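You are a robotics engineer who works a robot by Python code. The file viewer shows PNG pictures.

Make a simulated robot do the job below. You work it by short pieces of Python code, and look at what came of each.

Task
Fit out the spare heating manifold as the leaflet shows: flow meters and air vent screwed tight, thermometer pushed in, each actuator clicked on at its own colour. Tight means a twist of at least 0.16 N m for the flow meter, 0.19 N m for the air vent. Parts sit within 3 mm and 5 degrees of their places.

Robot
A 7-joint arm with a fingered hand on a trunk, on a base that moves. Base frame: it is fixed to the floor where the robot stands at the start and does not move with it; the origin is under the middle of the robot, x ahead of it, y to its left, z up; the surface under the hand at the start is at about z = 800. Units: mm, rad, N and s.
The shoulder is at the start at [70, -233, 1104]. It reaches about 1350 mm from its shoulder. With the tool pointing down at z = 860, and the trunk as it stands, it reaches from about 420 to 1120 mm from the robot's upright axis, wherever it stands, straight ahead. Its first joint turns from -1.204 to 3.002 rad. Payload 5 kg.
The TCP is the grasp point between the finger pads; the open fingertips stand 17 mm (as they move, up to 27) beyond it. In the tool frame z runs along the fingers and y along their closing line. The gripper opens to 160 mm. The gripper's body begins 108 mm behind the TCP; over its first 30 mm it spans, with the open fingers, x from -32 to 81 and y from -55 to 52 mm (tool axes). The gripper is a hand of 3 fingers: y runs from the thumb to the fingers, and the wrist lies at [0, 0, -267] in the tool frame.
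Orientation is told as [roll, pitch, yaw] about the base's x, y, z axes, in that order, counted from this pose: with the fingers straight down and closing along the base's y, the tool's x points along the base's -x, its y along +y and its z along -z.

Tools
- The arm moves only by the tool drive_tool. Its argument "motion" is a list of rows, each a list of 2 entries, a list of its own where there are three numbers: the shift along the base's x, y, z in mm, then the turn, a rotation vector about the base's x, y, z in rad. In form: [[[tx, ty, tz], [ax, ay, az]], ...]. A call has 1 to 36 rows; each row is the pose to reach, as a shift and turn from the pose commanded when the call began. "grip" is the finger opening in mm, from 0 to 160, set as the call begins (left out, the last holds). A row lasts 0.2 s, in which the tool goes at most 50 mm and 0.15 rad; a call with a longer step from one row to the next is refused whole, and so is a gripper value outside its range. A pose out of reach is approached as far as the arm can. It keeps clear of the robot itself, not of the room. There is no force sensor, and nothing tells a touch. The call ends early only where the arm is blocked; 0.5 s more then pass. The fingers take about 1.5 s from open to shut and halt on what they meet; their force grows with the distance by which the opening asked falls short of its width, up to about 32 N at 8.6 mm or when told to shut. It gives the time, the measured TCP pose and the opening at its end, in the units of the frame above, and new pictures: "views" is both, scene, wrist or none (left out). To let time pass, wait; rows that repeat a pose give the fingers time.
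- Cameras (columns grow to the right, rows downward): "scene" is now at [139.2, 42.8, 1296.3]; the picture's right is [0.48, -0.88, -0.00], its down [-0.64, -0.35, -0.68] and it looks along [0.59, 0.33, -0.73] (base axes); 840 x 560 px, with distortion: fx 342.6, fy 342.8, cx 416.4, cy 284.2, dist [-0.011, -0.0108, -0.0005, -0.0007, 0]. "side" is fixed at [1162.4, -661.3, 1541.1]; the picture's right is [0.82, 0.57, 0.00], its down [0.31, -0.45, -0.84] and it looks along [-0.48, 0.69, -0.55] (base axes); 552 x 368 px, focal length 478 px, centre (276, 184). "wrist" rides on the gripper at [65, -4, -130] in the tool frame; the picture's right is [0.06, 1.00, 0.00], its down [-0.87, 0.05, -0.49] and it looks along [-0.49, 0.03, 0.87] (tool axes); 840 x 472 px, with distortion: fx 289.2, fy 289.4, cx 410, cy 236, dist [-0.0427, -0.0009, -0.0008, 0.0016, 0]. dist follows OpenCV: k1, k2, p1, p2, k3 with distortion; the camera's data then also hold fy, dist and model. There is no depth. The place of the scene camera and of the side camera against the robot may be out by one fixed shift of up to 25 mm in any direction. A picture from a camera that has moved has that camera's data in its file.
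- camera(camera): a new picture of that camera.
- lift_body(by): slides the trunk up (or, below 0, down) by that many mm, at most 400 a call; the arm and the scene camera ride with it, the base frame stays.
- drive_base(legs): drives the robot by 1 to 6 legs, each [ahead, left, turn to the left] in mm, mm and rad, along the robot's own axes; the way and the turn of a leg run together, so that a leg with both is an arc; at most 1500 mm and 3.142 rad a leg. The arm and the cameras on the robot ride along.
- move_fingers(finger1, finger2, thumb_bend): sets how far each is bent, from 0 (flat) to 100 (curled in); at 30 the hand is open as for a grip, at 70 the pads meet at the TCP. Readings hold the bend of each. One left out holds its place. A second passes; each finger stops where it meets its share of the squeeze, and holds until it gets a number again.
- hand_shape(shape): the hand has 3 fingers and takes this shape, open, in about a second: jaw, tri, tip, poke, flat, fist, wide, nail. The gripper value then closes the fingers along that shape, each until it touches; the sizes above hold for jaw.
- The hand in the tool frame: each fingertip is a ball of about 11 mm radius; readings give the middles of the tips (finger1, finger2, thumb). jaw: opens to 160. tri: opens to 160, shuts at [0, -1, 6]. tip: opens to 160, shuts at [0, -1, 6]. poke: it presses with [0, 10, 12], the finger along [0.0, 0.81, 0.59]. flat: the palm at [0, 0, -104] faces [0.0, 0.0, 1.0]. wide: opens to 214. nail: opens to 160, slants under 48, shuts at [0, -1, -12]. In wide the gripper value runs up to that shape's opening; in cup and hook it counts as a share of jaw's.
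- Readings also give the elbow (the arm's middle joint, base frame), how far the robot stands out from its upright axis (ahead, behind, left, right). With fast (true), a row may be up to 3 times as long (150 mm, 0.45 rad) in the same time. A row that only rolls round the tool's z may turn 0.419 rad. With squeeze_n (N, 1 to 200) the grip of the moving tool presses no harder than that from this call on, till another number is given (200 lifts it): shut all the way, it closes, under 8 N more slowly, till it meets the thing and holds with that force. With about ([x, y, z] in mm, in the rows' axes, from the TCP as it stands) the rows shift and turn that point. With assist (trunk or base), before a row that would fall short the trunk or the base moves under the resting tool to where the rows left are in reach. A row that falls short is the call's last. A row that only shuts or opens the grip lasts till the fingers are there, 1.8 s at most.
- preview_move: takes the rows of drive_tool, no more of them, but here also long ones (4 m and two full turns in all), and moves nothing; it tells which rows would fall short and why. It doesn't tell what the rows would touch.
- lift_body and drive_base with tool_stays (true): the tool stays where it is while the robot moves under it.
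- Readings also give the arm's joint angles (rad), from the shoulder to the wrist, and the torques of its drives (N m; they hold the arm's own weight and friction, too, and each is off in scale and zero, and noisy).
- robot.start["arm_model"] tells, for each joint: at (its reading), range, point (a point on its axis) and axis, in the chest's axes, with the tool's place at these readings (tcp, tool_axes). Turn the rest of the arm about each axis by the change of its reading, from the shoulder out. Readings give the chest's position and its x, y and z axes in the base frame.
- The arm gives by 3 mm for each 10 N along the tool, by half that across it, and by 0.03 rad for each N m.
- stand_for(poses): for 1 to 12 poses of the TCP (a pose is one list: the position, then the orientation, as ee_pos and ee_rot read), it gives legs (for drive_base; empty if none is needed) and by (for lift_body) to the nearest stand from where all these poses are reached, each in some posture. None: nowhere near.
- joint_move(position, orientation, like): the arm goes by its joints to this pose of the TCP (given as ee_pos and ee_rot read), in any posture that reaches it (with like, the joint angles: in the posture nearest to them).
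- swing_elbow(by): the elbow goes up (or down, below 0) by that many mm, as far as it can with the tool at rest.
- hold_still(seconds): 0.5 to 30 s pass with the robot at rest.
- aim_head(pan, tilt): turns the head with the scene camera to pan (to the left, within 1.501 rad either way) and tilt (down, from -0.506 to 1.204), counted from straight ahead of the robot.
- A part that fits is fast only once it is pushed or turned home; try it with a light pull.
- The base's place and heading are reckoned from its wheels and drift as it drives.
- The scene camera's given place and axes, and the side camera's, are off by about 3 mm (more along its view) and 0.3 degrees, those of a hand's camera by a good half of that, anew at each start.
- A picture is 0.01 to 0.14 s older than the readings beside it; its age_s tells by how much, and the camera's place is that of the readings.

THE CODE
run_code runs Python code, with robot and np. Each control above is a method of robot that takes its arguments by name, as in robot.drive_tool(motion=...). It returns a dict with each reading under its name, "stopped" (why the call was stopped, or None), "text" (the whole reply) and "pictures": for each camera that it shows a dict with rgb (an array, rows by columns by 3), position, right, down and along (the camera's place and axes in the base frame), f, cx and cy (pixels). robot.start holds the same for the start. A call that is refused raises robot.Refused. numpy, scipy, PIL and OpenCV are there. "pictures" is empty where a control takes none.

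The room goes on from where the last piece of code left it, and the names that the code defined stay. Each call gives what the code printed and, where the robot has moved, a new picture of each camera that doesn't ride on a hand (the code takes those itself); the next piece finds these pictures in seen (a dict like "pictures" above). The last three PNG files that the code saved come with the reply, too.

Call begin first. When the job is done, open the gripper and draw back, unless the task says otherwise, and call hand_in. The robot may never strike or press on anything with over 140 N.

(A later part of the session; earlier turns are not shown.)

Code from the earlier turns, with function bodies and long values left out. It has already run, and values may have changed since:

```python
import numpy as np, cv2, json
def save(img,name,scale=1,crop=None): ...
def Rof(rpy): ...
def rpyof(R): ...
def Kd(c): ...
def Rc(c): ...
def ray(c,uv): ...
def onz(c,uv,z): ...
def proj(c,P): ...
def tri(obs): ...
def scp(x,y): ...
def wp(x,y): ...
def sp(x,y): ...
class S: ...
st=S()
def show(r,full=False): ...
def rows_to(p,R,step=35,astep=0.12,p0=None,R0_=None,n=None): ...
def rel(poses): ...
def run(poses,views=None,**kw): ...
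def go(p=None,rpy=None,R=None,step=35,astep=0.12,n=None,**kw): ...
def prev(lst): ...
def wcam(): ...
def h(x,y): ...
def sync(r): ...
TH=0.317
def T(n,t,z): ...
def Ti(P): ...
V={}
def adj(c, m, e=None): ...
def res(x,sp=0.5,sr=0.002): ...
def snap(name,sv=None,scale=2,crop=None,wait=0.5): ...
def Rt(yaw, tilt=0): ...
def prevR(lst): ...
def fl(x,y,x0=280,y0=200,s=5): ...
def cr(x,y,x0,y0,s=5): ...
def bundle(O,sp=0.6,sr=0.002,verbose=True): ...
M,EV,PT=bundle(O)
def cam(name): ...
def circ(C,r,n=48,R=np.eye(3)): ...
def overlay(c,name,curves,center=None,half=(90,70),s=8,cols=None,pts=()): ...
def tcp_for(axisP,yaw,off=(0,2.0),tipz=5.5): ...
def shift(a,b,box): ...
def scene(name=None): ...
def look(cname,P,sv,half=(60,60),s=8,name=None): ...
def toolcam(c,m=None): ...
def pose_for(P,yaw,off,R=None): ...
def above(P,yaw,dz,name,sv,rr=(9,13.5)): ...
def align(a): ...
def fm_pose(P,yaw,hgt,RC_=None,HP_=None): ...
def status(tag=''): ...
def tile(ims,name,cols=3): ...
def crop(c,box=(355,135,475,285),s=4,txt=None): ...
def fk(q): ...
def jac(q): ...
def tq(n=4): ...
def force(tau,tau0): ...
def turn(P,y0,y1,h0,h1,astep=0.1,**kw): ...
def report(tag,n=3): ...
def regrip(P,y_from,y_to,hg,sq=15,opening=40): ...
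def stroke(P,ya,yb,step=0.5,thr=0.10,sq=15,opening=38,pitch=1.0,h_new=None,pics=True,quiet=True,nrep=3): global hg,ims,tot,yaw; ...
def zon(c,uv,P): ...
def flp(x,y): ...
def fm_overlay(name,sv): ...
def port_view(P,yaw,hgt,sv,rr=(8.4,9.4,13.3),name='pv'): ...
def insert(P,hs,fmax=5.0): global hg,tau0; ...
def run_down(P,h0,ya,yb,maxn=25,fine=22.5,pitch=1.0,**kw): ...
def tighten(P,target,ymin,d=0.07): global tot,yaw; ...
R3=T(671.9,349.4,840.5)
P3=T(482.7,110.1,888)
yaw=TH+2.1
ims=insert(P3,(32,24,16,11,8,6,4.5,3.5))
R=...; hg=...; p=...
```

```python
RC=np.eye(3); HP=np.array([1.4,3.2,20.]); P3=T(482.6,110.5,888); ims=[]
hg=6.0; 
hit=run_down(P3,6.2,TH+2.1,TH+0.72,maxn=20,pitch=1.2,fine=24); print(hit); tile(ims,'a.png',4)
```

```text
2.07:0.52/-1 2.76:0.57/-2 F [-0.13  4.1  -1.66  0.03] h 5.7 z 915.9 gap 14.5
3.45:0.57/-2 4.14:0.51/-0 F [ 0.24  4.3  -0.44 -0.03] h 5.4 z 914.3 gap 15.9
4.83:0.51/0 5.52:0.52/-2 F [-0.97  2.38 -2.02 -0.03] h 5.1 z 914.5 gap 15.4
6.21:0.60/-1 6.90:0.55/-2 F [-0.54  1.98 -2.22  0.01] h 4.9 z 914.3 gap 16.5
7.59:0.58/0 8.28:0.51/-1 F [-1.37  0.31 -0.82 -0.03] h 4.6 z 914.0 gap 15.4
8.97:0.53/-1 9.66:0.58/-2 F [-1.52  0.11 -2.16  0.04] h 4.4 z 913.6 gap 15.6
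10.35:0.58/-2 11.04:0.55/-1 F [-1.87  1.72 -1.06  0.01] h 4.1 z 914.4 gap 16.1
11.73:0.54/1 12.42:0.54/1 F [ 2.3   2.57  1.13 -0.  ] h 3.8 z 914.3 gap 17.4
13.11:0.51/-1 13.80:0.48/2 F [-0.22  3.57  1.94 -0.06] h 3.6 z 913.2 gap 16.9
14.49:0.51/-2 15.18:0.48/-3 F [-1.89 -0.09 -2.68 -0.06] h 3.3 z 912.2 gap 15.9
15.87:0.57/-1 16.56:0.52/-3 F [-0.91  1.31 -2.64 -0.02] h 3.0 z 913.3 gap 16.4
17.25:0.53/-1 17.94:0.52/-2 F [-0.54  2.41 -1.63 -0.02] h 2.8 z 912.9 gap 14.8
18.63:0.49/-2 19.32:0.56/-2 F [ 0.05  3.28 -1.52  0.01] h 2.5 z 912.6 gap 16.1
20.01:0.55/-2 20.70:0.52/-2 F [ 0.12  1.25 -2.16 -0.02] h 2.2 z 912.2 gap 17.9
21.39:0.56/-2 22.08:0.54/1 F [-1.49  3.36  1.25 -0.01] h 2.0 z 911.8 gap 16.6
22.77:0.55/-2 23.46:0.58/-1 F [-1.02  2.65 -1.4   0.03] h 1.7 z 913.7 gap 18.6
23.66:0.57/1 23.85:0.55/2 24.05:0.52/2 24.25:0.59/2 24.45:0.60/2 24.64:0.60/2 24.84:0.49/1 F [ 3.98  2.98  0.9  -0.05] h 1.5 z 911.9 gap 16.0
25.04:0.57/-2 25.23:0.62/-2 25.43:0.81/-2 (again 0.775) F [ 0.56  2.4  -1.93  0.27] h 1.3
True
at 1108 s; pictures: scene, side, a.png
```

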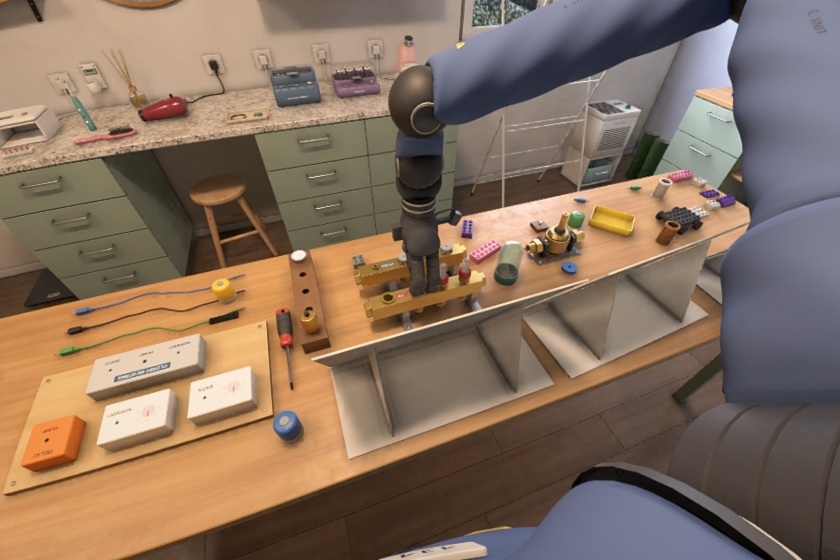

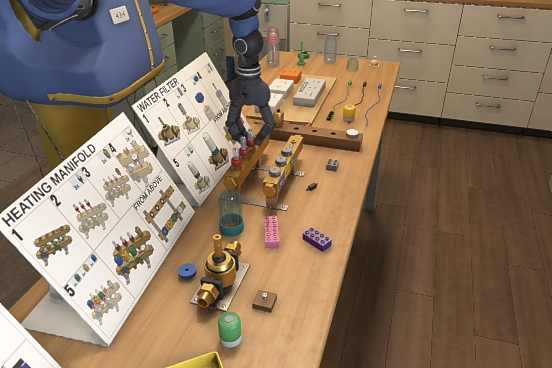

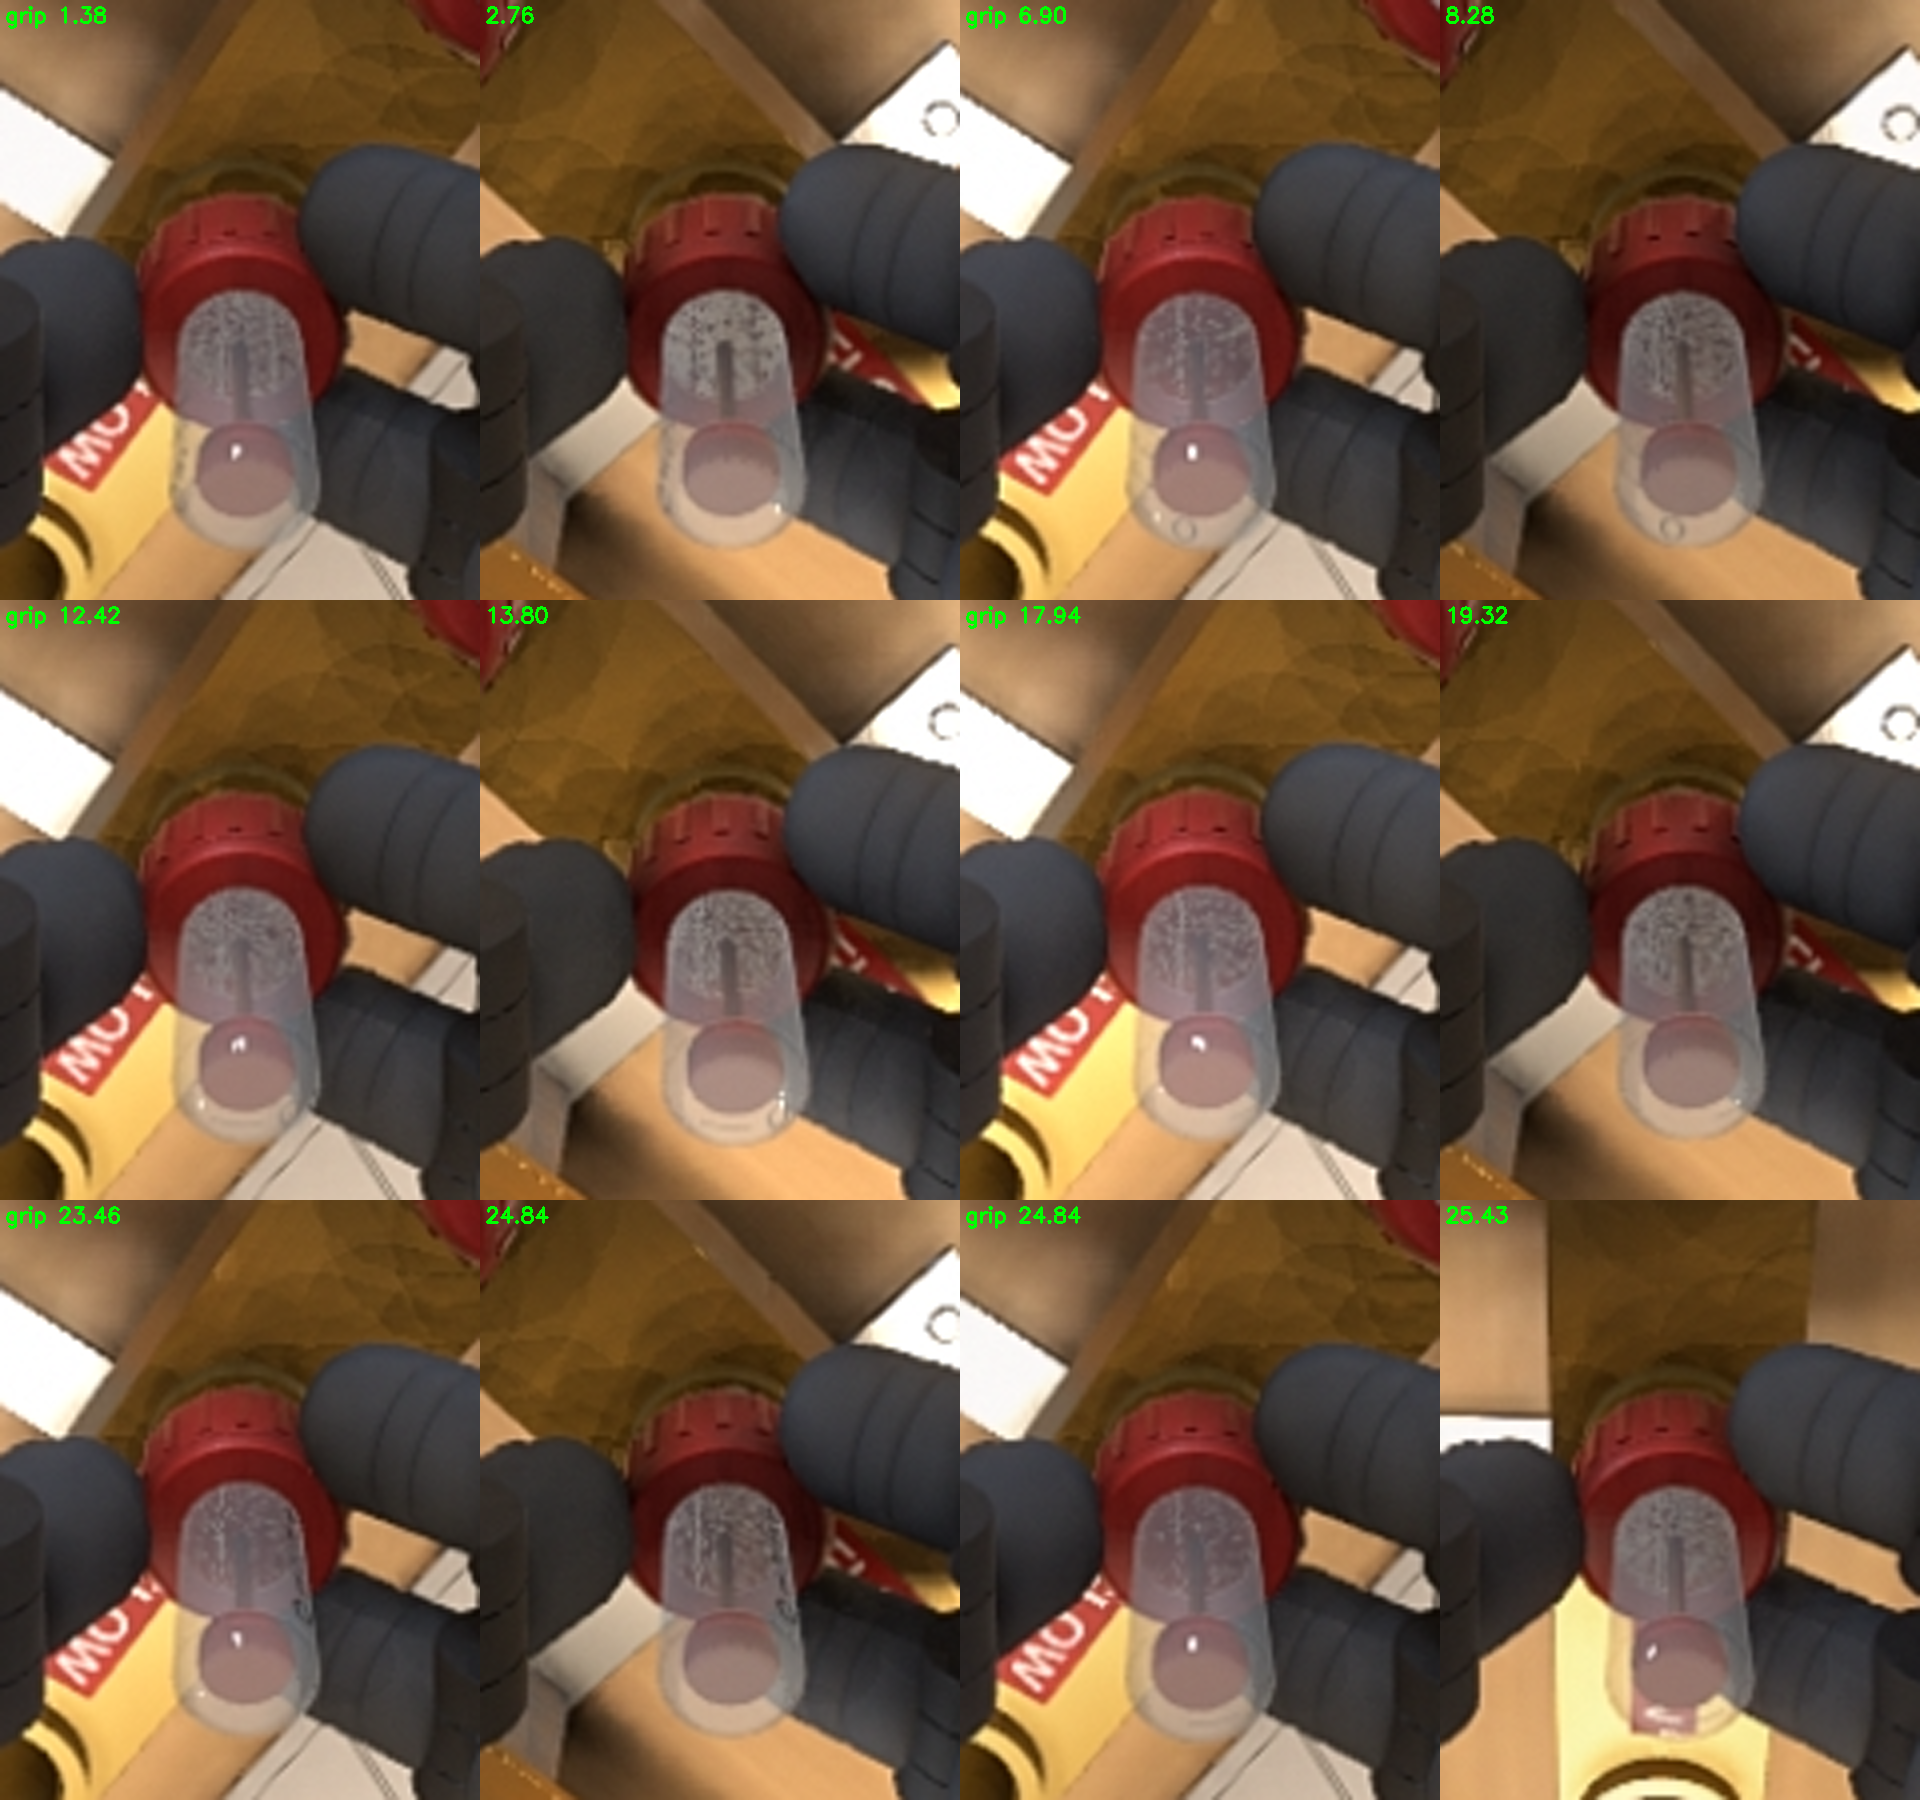

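```python
m=tighten(P3,0.26,TH+0.72,d=0.06)
m,_=tq(12); go(grip=40); m0_,_=tq(12); print('twist',m[6]-m0_[6],m0_[6])
r=go(st.p+[0,0,100],step=15,grip=55)
c=adj(V['rs1'],M,EV['rs1']); VP=T(493.7,350.5,840.5)
overlay(c,'a.png',[circ(VP+[0,0,z],r_) for z,r_ in ((0,12),(14,17),(43,17),(48,13),(57.5,4.5))],half=(60,60),s=8)
c=adj(V['rs1'],M,EV['rs1']); TP=T(732.4,348.4,840.5)
overlay(c,'b.png',[circ(TP+[0,0,z],r_) for z,r_ in ((3,20),(14.6,20))],half=(60,50),s=8)
```

```text
tot 25.43 twist 0.222 F [ 0.43  2.71 -1.64  0.21]
tot 25.49 twist 0.242 F [ 0.28  2.25 -1.75  0.24]
tot 25.55 twist 0.294 F [ 0.42  2.56 -1.88  0.29]
twist 0.2866666666666666 0.5458333333333333
a.png origin 435 104 scale 8
b.png origin 125 98 scale 8
at 1139 s; pictures: scene, side, a.png, b.png
```

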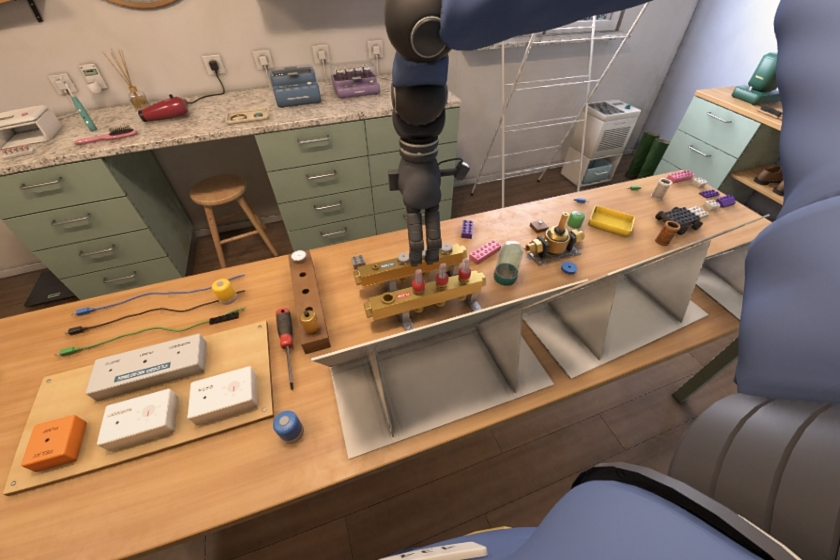

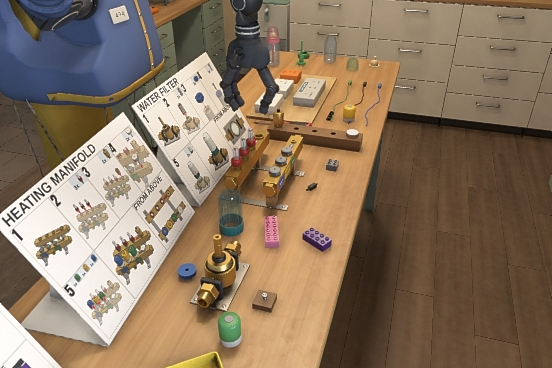

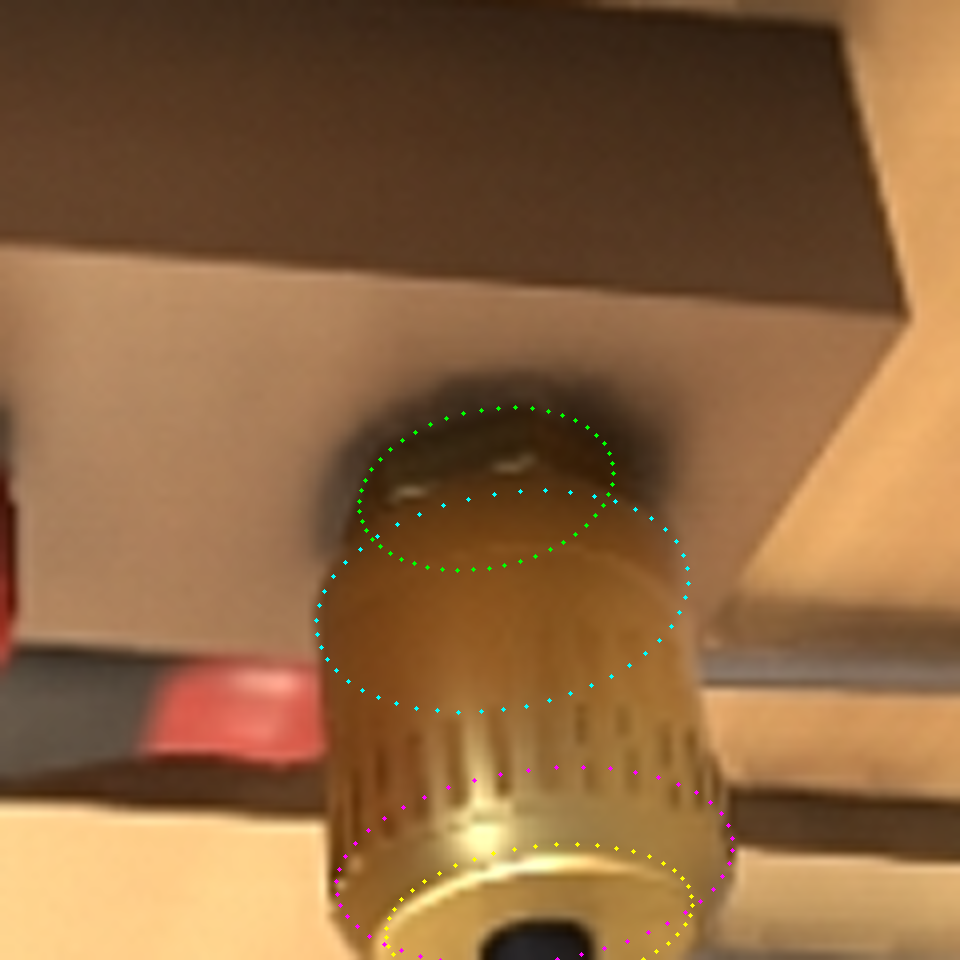

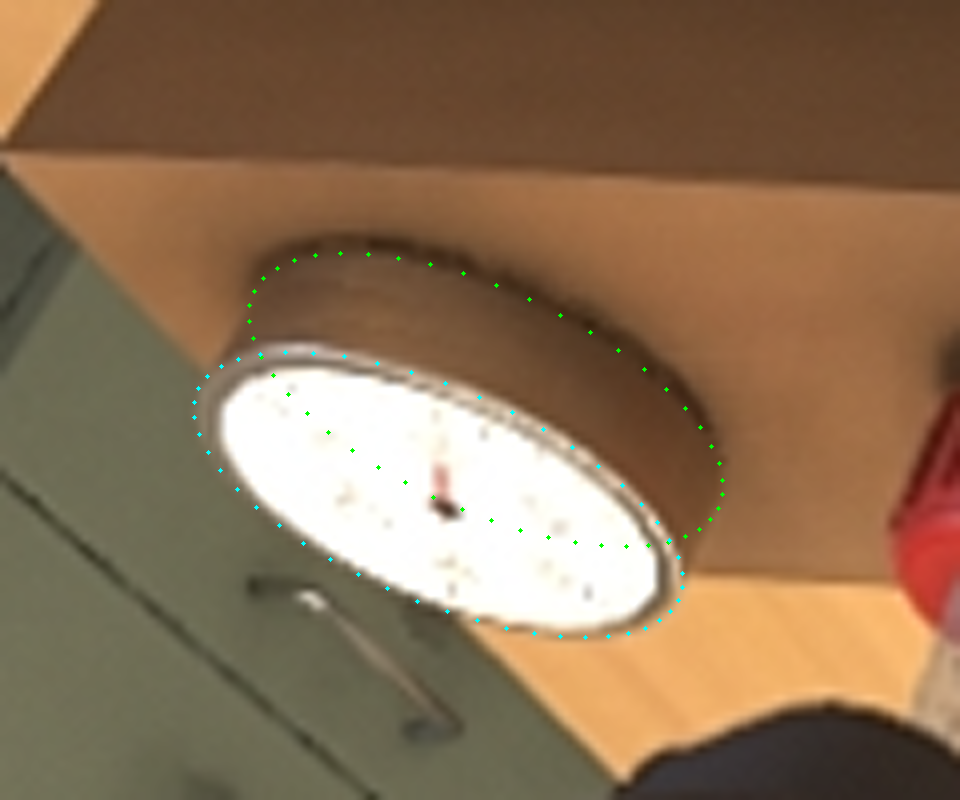

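```python
RC=np.eye(3); HP=np.array([1.4,2.7,37.5])
RV=T(492.6,351.0,840.5)
p,R=fm_pose(RV,TH,130); r=go(p,R=R)
def v_overlay(name,sv):
    c=toolcam(V[name]); x,y,z=HP
    return overlay(c,sv,[circ([x,y,z-49],12.5),circ([x,y,z-45],17),circ([x,y,z-18],17),circ([x,y,z-57.5],4.5)],half=(80,70),s=6)
p,R=fm_pose(RV,TH,30); r=go(p,R=R,step=20,grip=52); p,R=fm_pose(RV,TH,0); r=go(p,R=R,step=6); snap('g'); status()
v_overlay('g','a.png')
```

```text
err [-0.02 -0.34  3.3 ] rot err [-1.  1.  4.] z 881.3 gap 51.6 tq [41.67, -7.41, 18.14, -5.95, 0.19, -0.24, 0.54]
a.png origin 333 159 scale 6
at 1145 s; pictures: scene, side, a.png
```

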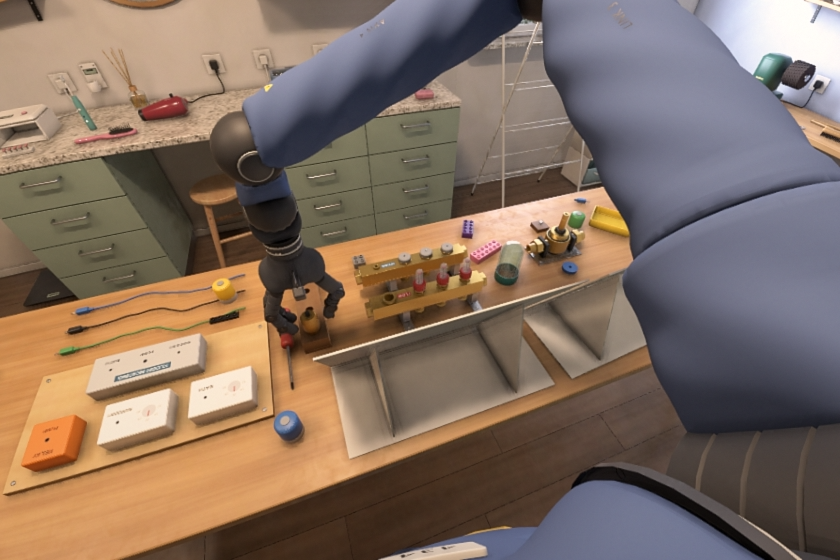

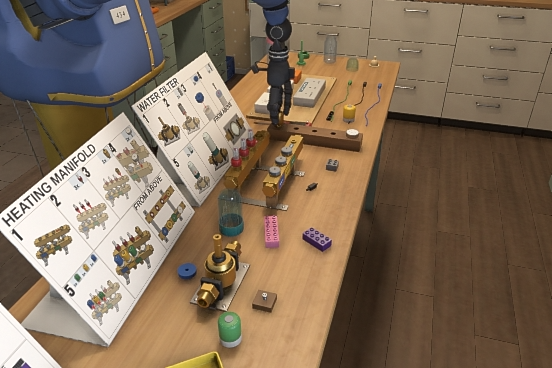

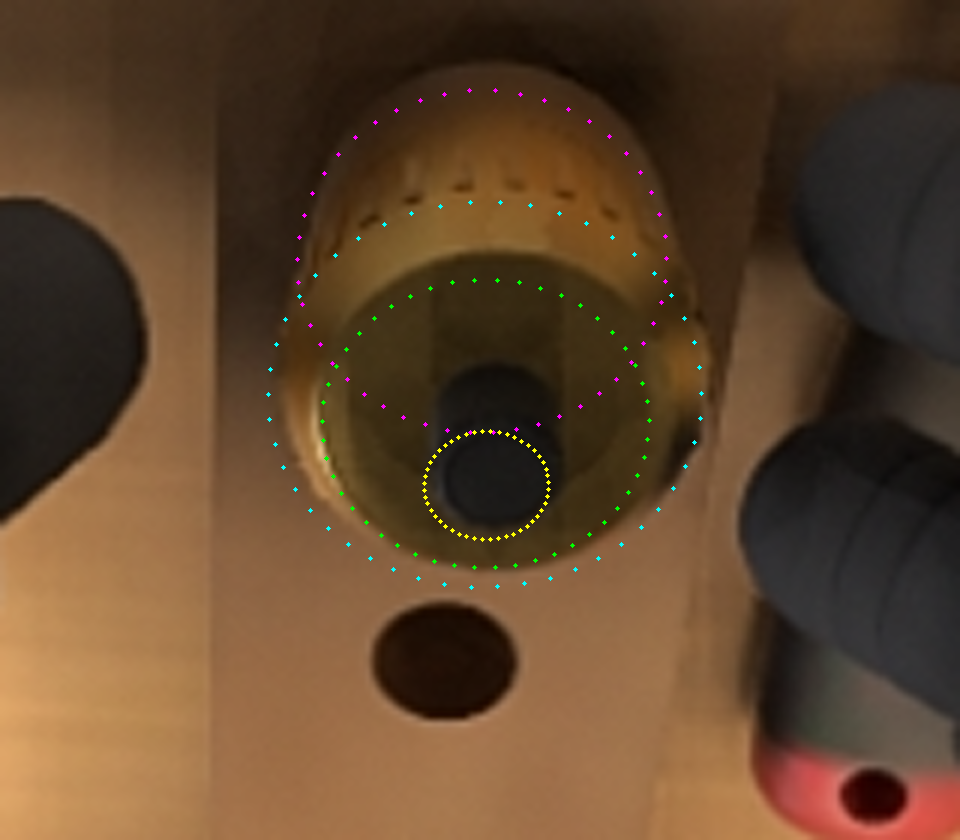

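```python
st.p=st.p+[0,0,2.2]
RV=T(492.6,351.8,840.5); p,R=fm_pose(RV,TH,0); r=go(p,R=R); snap('g'); status(); im1=v_overlay('g',None)
go(grip=0,squeeze_n=15); status()
go(st.p+[0,0,12],step=3); go(st.p+[0,0,45],step=8); snap('g6'); status()
im2=v_overlay('g6',None); tile([im1,im2],'a.png',2)
save(V['g6']['rgb'],'b.png',6,(330,110,490,290))
go(st.p+[0,0,80],step=20)
r=go(T(520,300,1150)); r=go(T(350,250,1300)); 
robot.aim_head(pan=-0.2,tilt=0.45); snap('x'); look('scene',st.p+[0,0,-10],'c.png',name='sv0',half=(75,65))
```

```text
err [0.98 0.32 1.  ] rot err [-1.  1.  4.] z 879.0 gap 51.6 tq [42.81, -6.81, 17.86, -5.6, 0.22, -0.16, 0.61]
 err [0.98 0.32 0.5 ] rot err [-1.  1.  4.] z 878.5 gap 25.0 tq [43.38, -6.78, 18.43, -4.46, 0.1, -0.29, 0.5]
 err [0.38 0.09 0.1 ] rot err [-1.  1.  4.] z 935.1 gap 25.0 tq [41.7, -7.57, 18.12, -7.18, 0.16, -0.33, 0.5]
c.png origin 333 251 scale 8 dist 375.39941222314894
at 1158 s; pictures: scene, side, a.png, b.png, c.png
```

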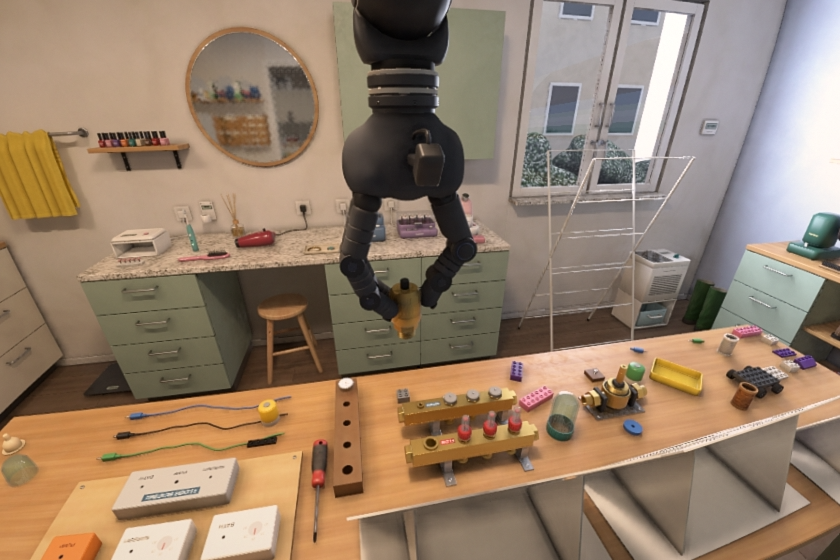

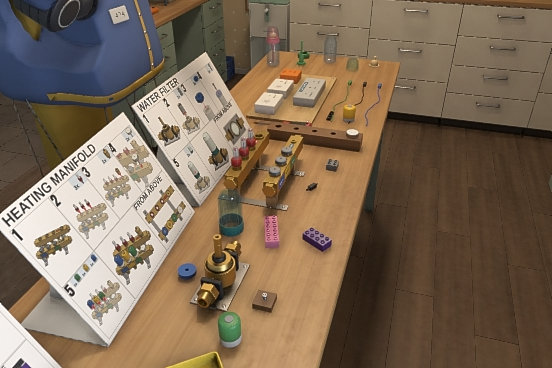

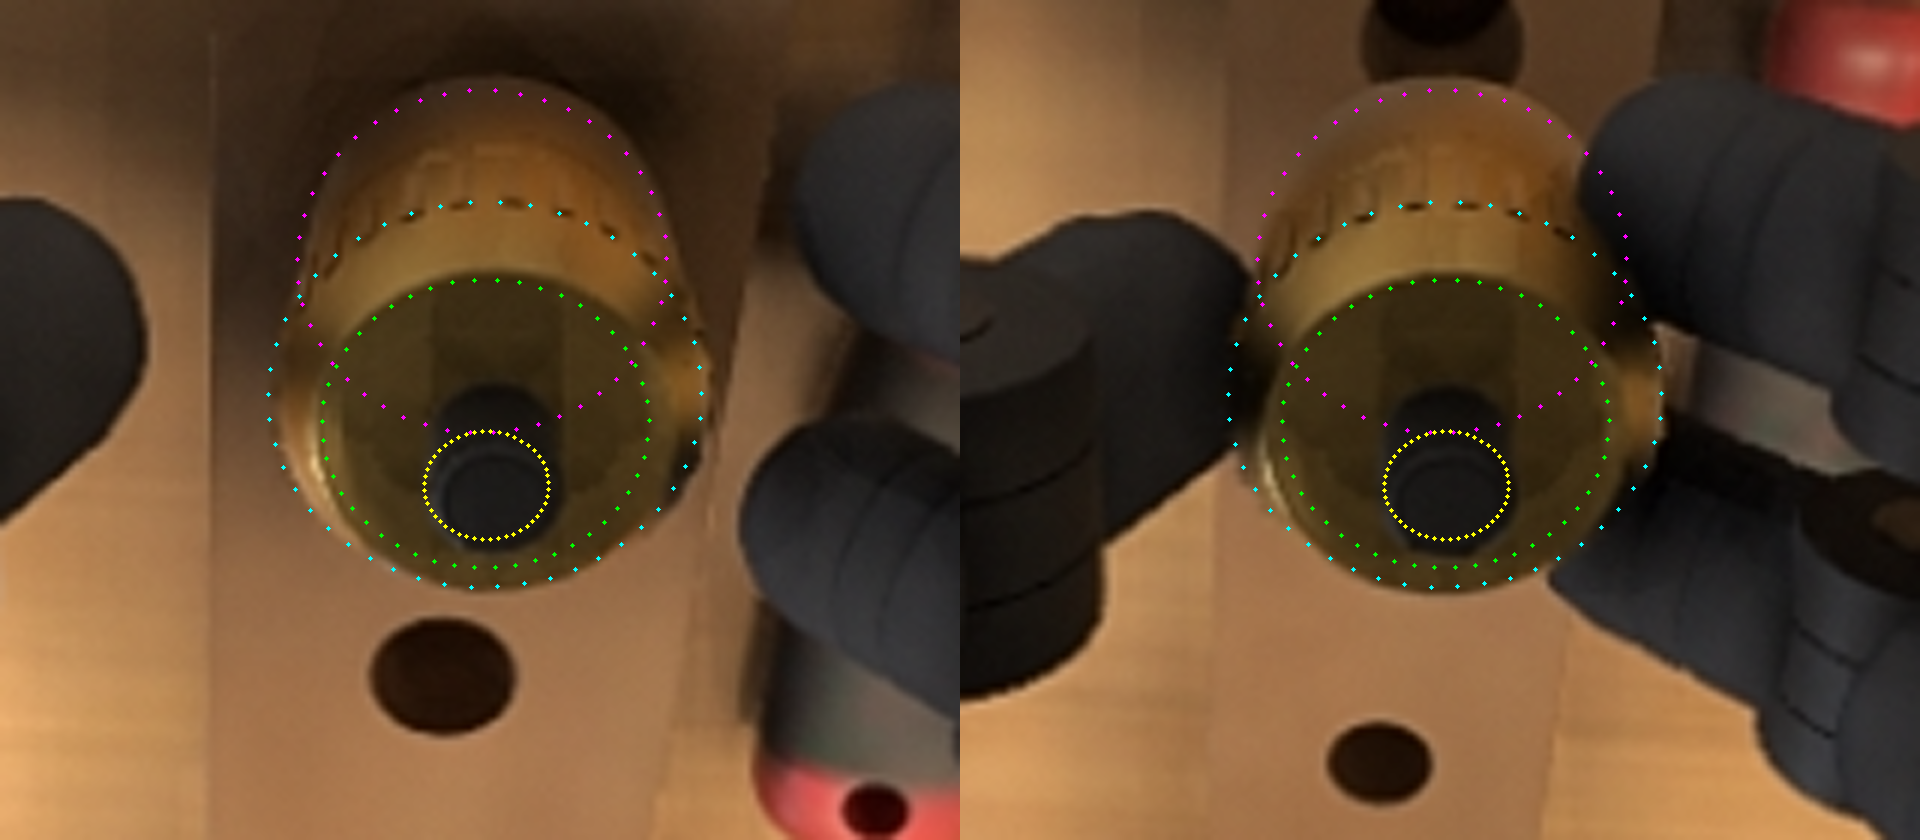

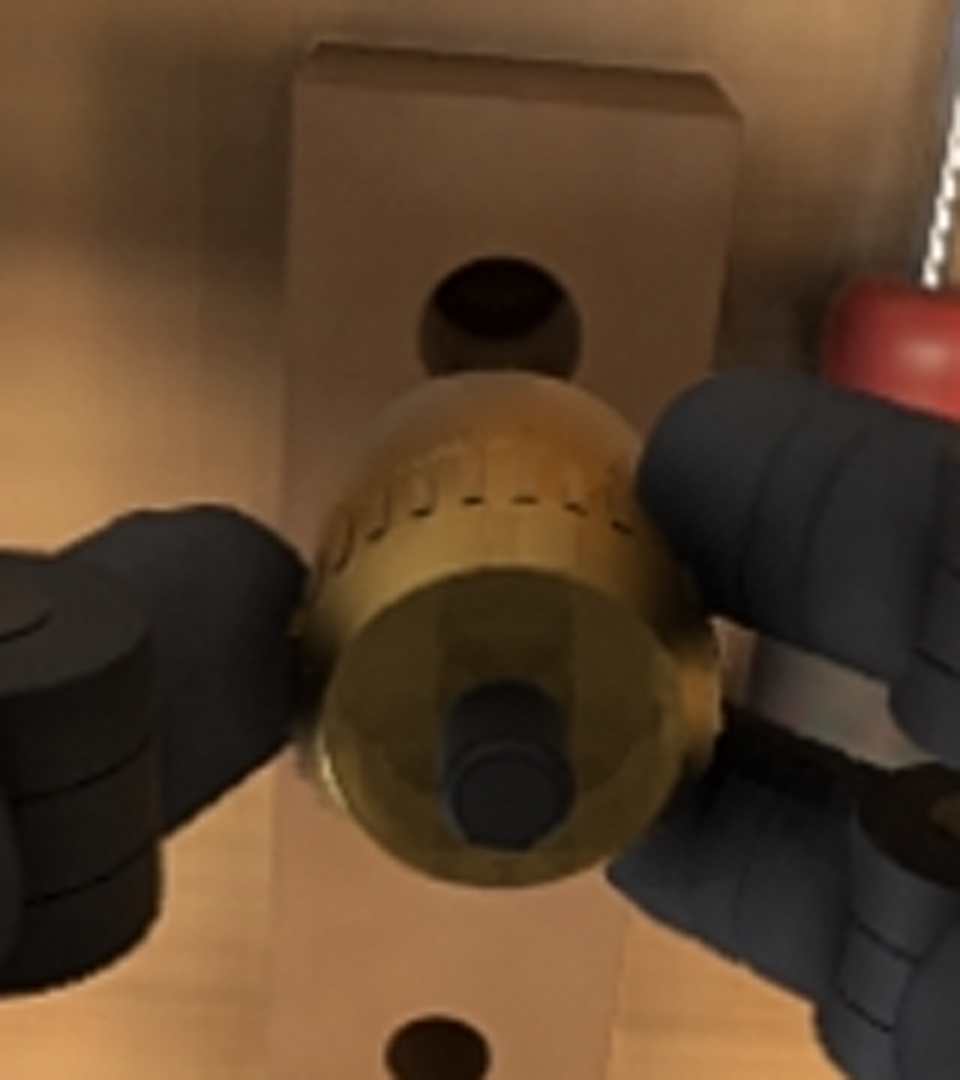

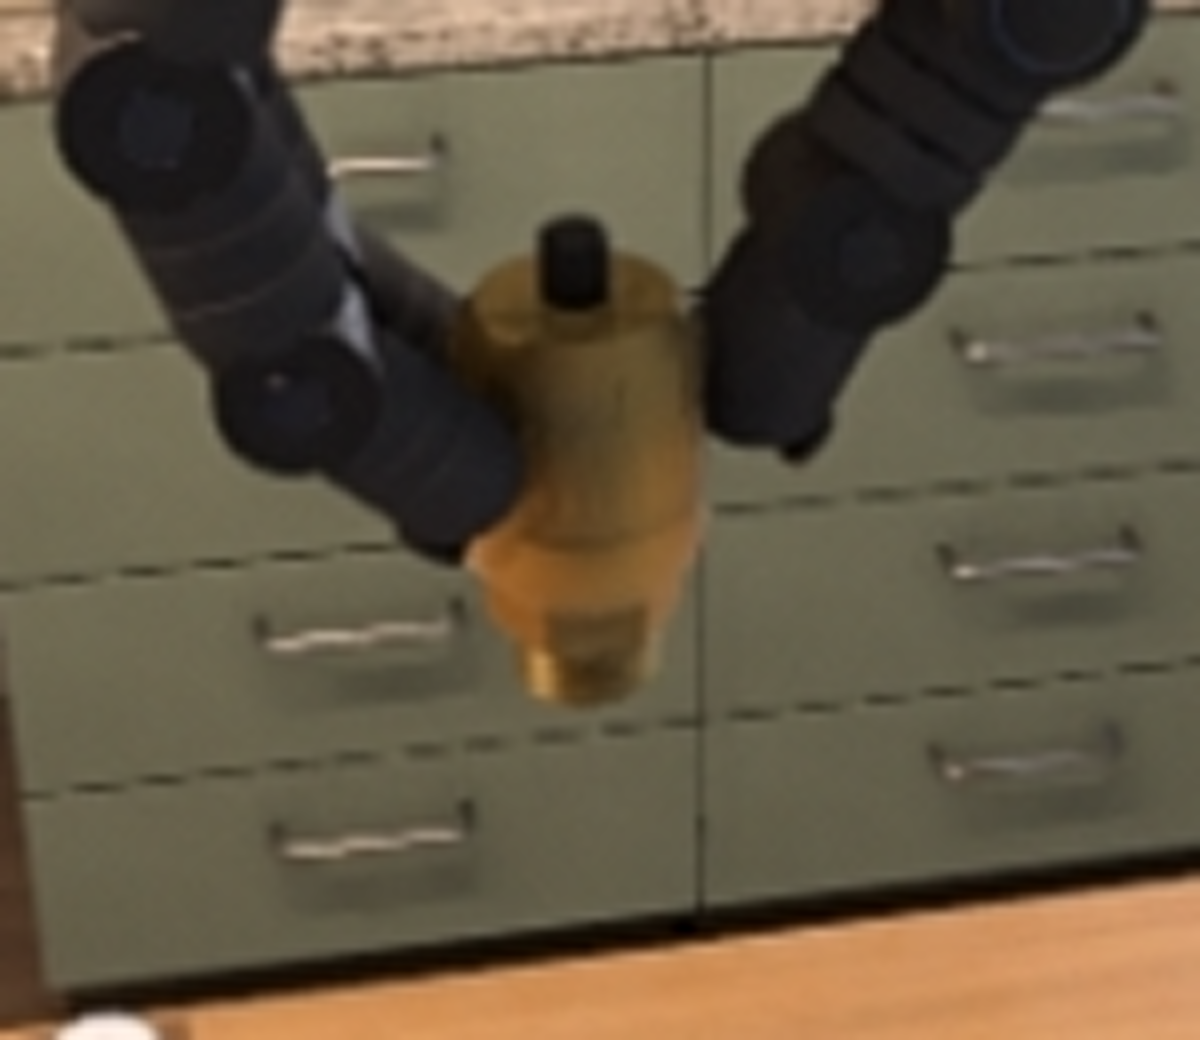

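```python
ct=toolcam(V['g6']); print('rack hole',onz(ct,cr(500,337,330,110,6),94.5),np.linalg.norm(onz(ct,cr(419,337,330,110,6),94.5)-onz(ct,cr(581,337,330,110,6),94.5))/2)
robot.aim_head(pan=-0.3,tilt=0.8)
HP=np.array([1.4,2.8,37.5]); P4=T(483.2,181.5,888)
r=go(T(500,200,1200)); p,R=fm_pose(P4,TH+0.7,130); go(p,R=R)
port_view(P4,TH+0.7,75,'a.png',rr=(10.3,11.3,15.3))
port_view(P4,TH+2.35,75,'b.png',rr=(10.3,11.3,15.3))
```

```text
rack hole [ 1.31  3.37 94.5 ] 10.529288779388972
 err [ 0.67 -0.    0.5 ] rot err [-6.  0.  6.] z 1001.0 gap 24.9 tq [36.92, -15.62, 17.41, -9.34, 0.18, -0.18, 0.5]
a.png origin 352 114 scale 8
 err [ 0.62 -0.11  0.9 ] rot err [4. 0. 6.] z 1001.4 gap 24.6 tq [36.44, -15.5, 15.94, -9.02, 0.2, -0.27, 0.65]
b.png origin 352 114 scale 8
at 1169 s; pictures: scene, side, a.png, b.png
```

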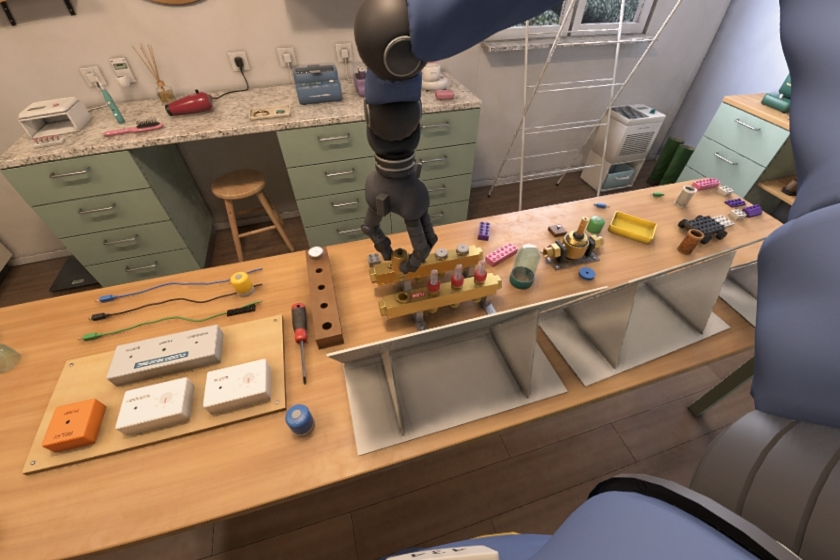

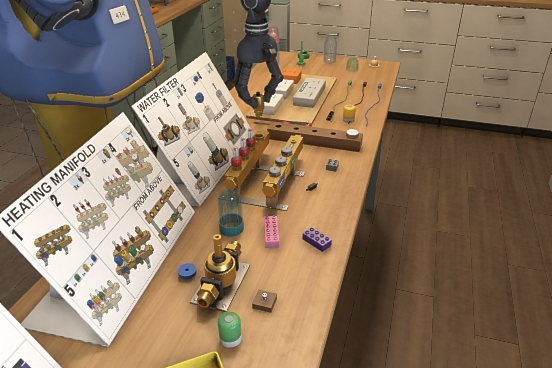

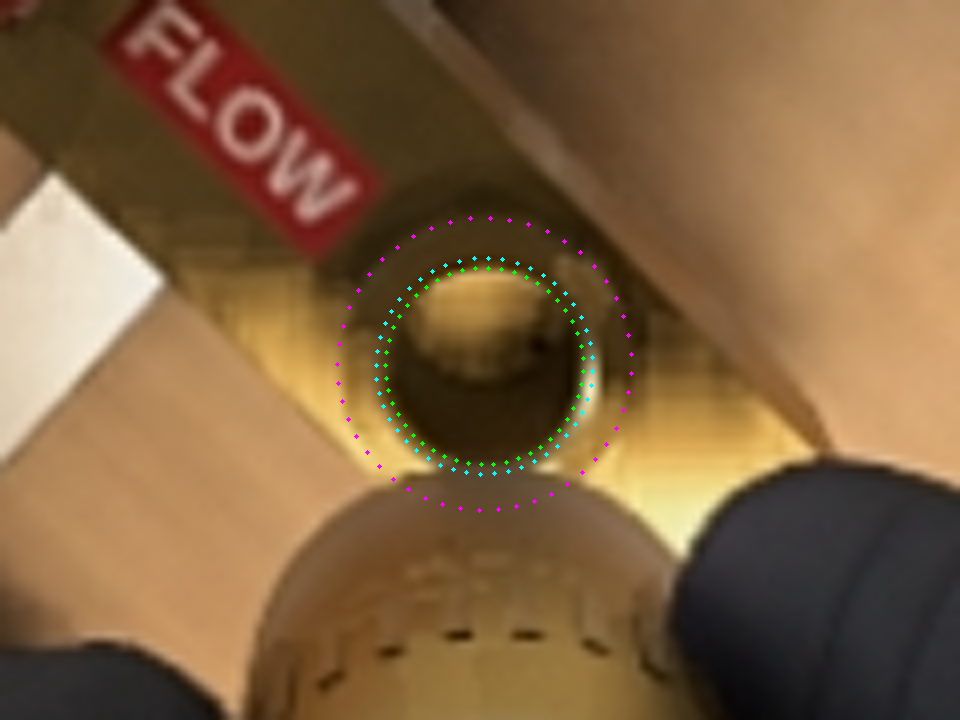

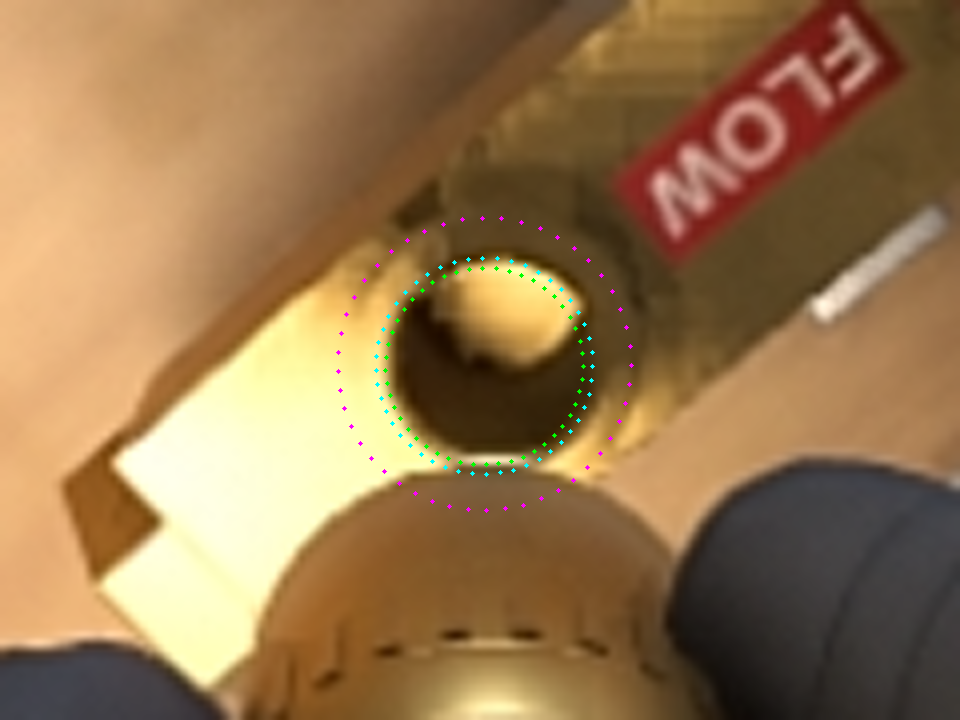

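```python
P4=T(483.1,180.7,888); yaw=TH+2.35
ims=insert(P4,(30,20,14,11,9,7.5,6,4.5,3))
tile(ims,'a.png',5)
```

```text
h 30 z err 1.3 F [-0. -0. -0. -0.]
h 20 z err 0.4 F [ 0.06  0.05 -0.13 -0.02]
h 14 z err -0.3 F [ 0.08  0.06 -0.25 -0.06]
h 11 z err 1.5 F [ 0.05  0.01 -0.55  0.  ]
h 9 z err 1.0 F [ 0.31 -1.74 -0.7  -0.02]
h 7.5 z err 2.1 F [ 1.89 -3.74  2.61 -0.01]
h 6 z err 3.4 F [ 0.9  -5.62  4.3  -0.09]
h 4.5 z err 4.7 F [ 1.08 -4.09  6.55 -0.03]
at 1195 s; pictures: scene, side
```

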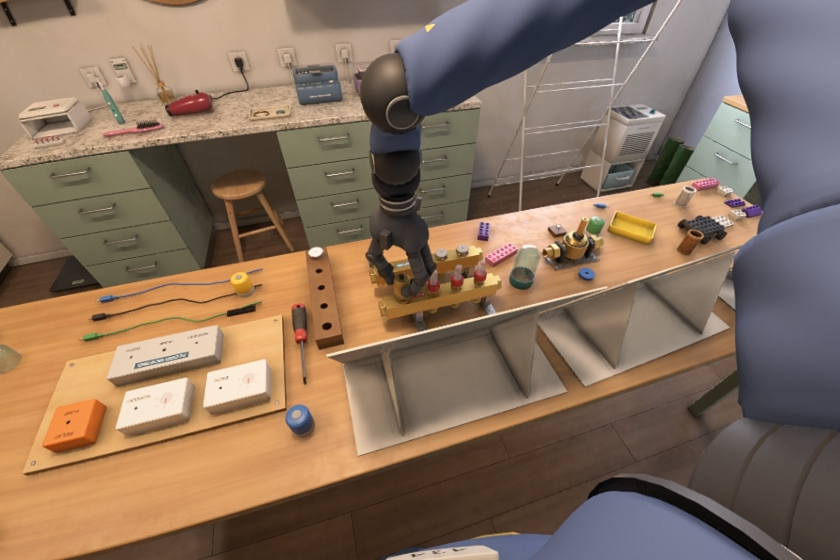

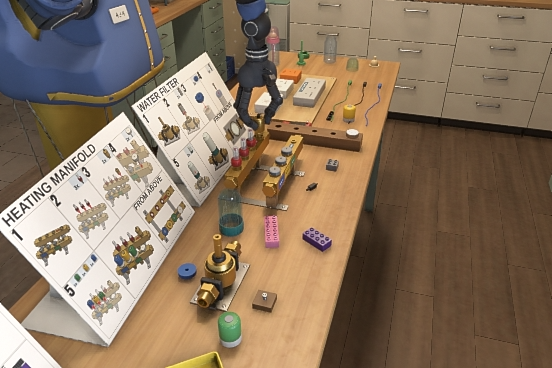

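```python
P4=T(483.2,180.0,888); hg=5.5
p,R=fm_pose(P4,yaw,hg); go(p,R=R); report('shifted')
ims=[ims[2],ims[-1],crop(snap('x'),txt='shifted')]
tot=0
hit=stroke(P4,None,TH+0.55,step=0.3)
for hh in (8,9.5,11):
    p,R=fm_pose(P4,yaw,hh); go(p,R=R); report('pull %.1f'%hh)
hg=8.3; p,R=fm_pose(P4,yaw,hg); go(p,R=R); report('neutral')
tile(ims,'a.png',4); save(snap('x')['rgb'],'b.png',1.5)
```

```text
shifted z 934.7 err [0.62 0.45 3.7 ] rot [ 3. -1.  6.] gap 24.6 F [ 1.11 -4.01  6.35 -0.02] t7 0.54 q7 -0.829
0.30:0.51/4 0.60:0.63/4 0.90:0.50/3 1.20:0.50/4 1.50:0.55/4 1.80:0.54/4 F [ 0.32  5.57  3.5  -0.03] h 5.2 z 933.4 gap 25.4
pull 8.0 z 933.8 err [1.32 2.29 0.3 ] rot [-2.  3.  3.] gap 25.2 F [-0.05  3.63 -2.88  0.01] t7 0.58 q7 0.949
pull 9.5 z 933.1 err [ 0.89  0.96 -1.9 ] rot [-1.  2.  3.] gap 24.7 F [ 1.17  6.17 -6.28  0.02] t7 0.59 q7 0.951
pull 11.0 z 933.3 err [ 0.86  1.18 -3.2 ] rot [-2.  3.  3.] gap 24.6 F [ 1.3   4.61 -9.75 -0.02] t7 0.54 q7 0.951
neutral z 932.9 err [ 0.92  1.06 -0.9 ] rot [-1.  2.  3.] gap 24.7 F [ 0.98  5.91 -2.95 -0.  ] t7 0.56 q7 0.949
at 1222 s; pictures: scene, side, a.png, b.png
```

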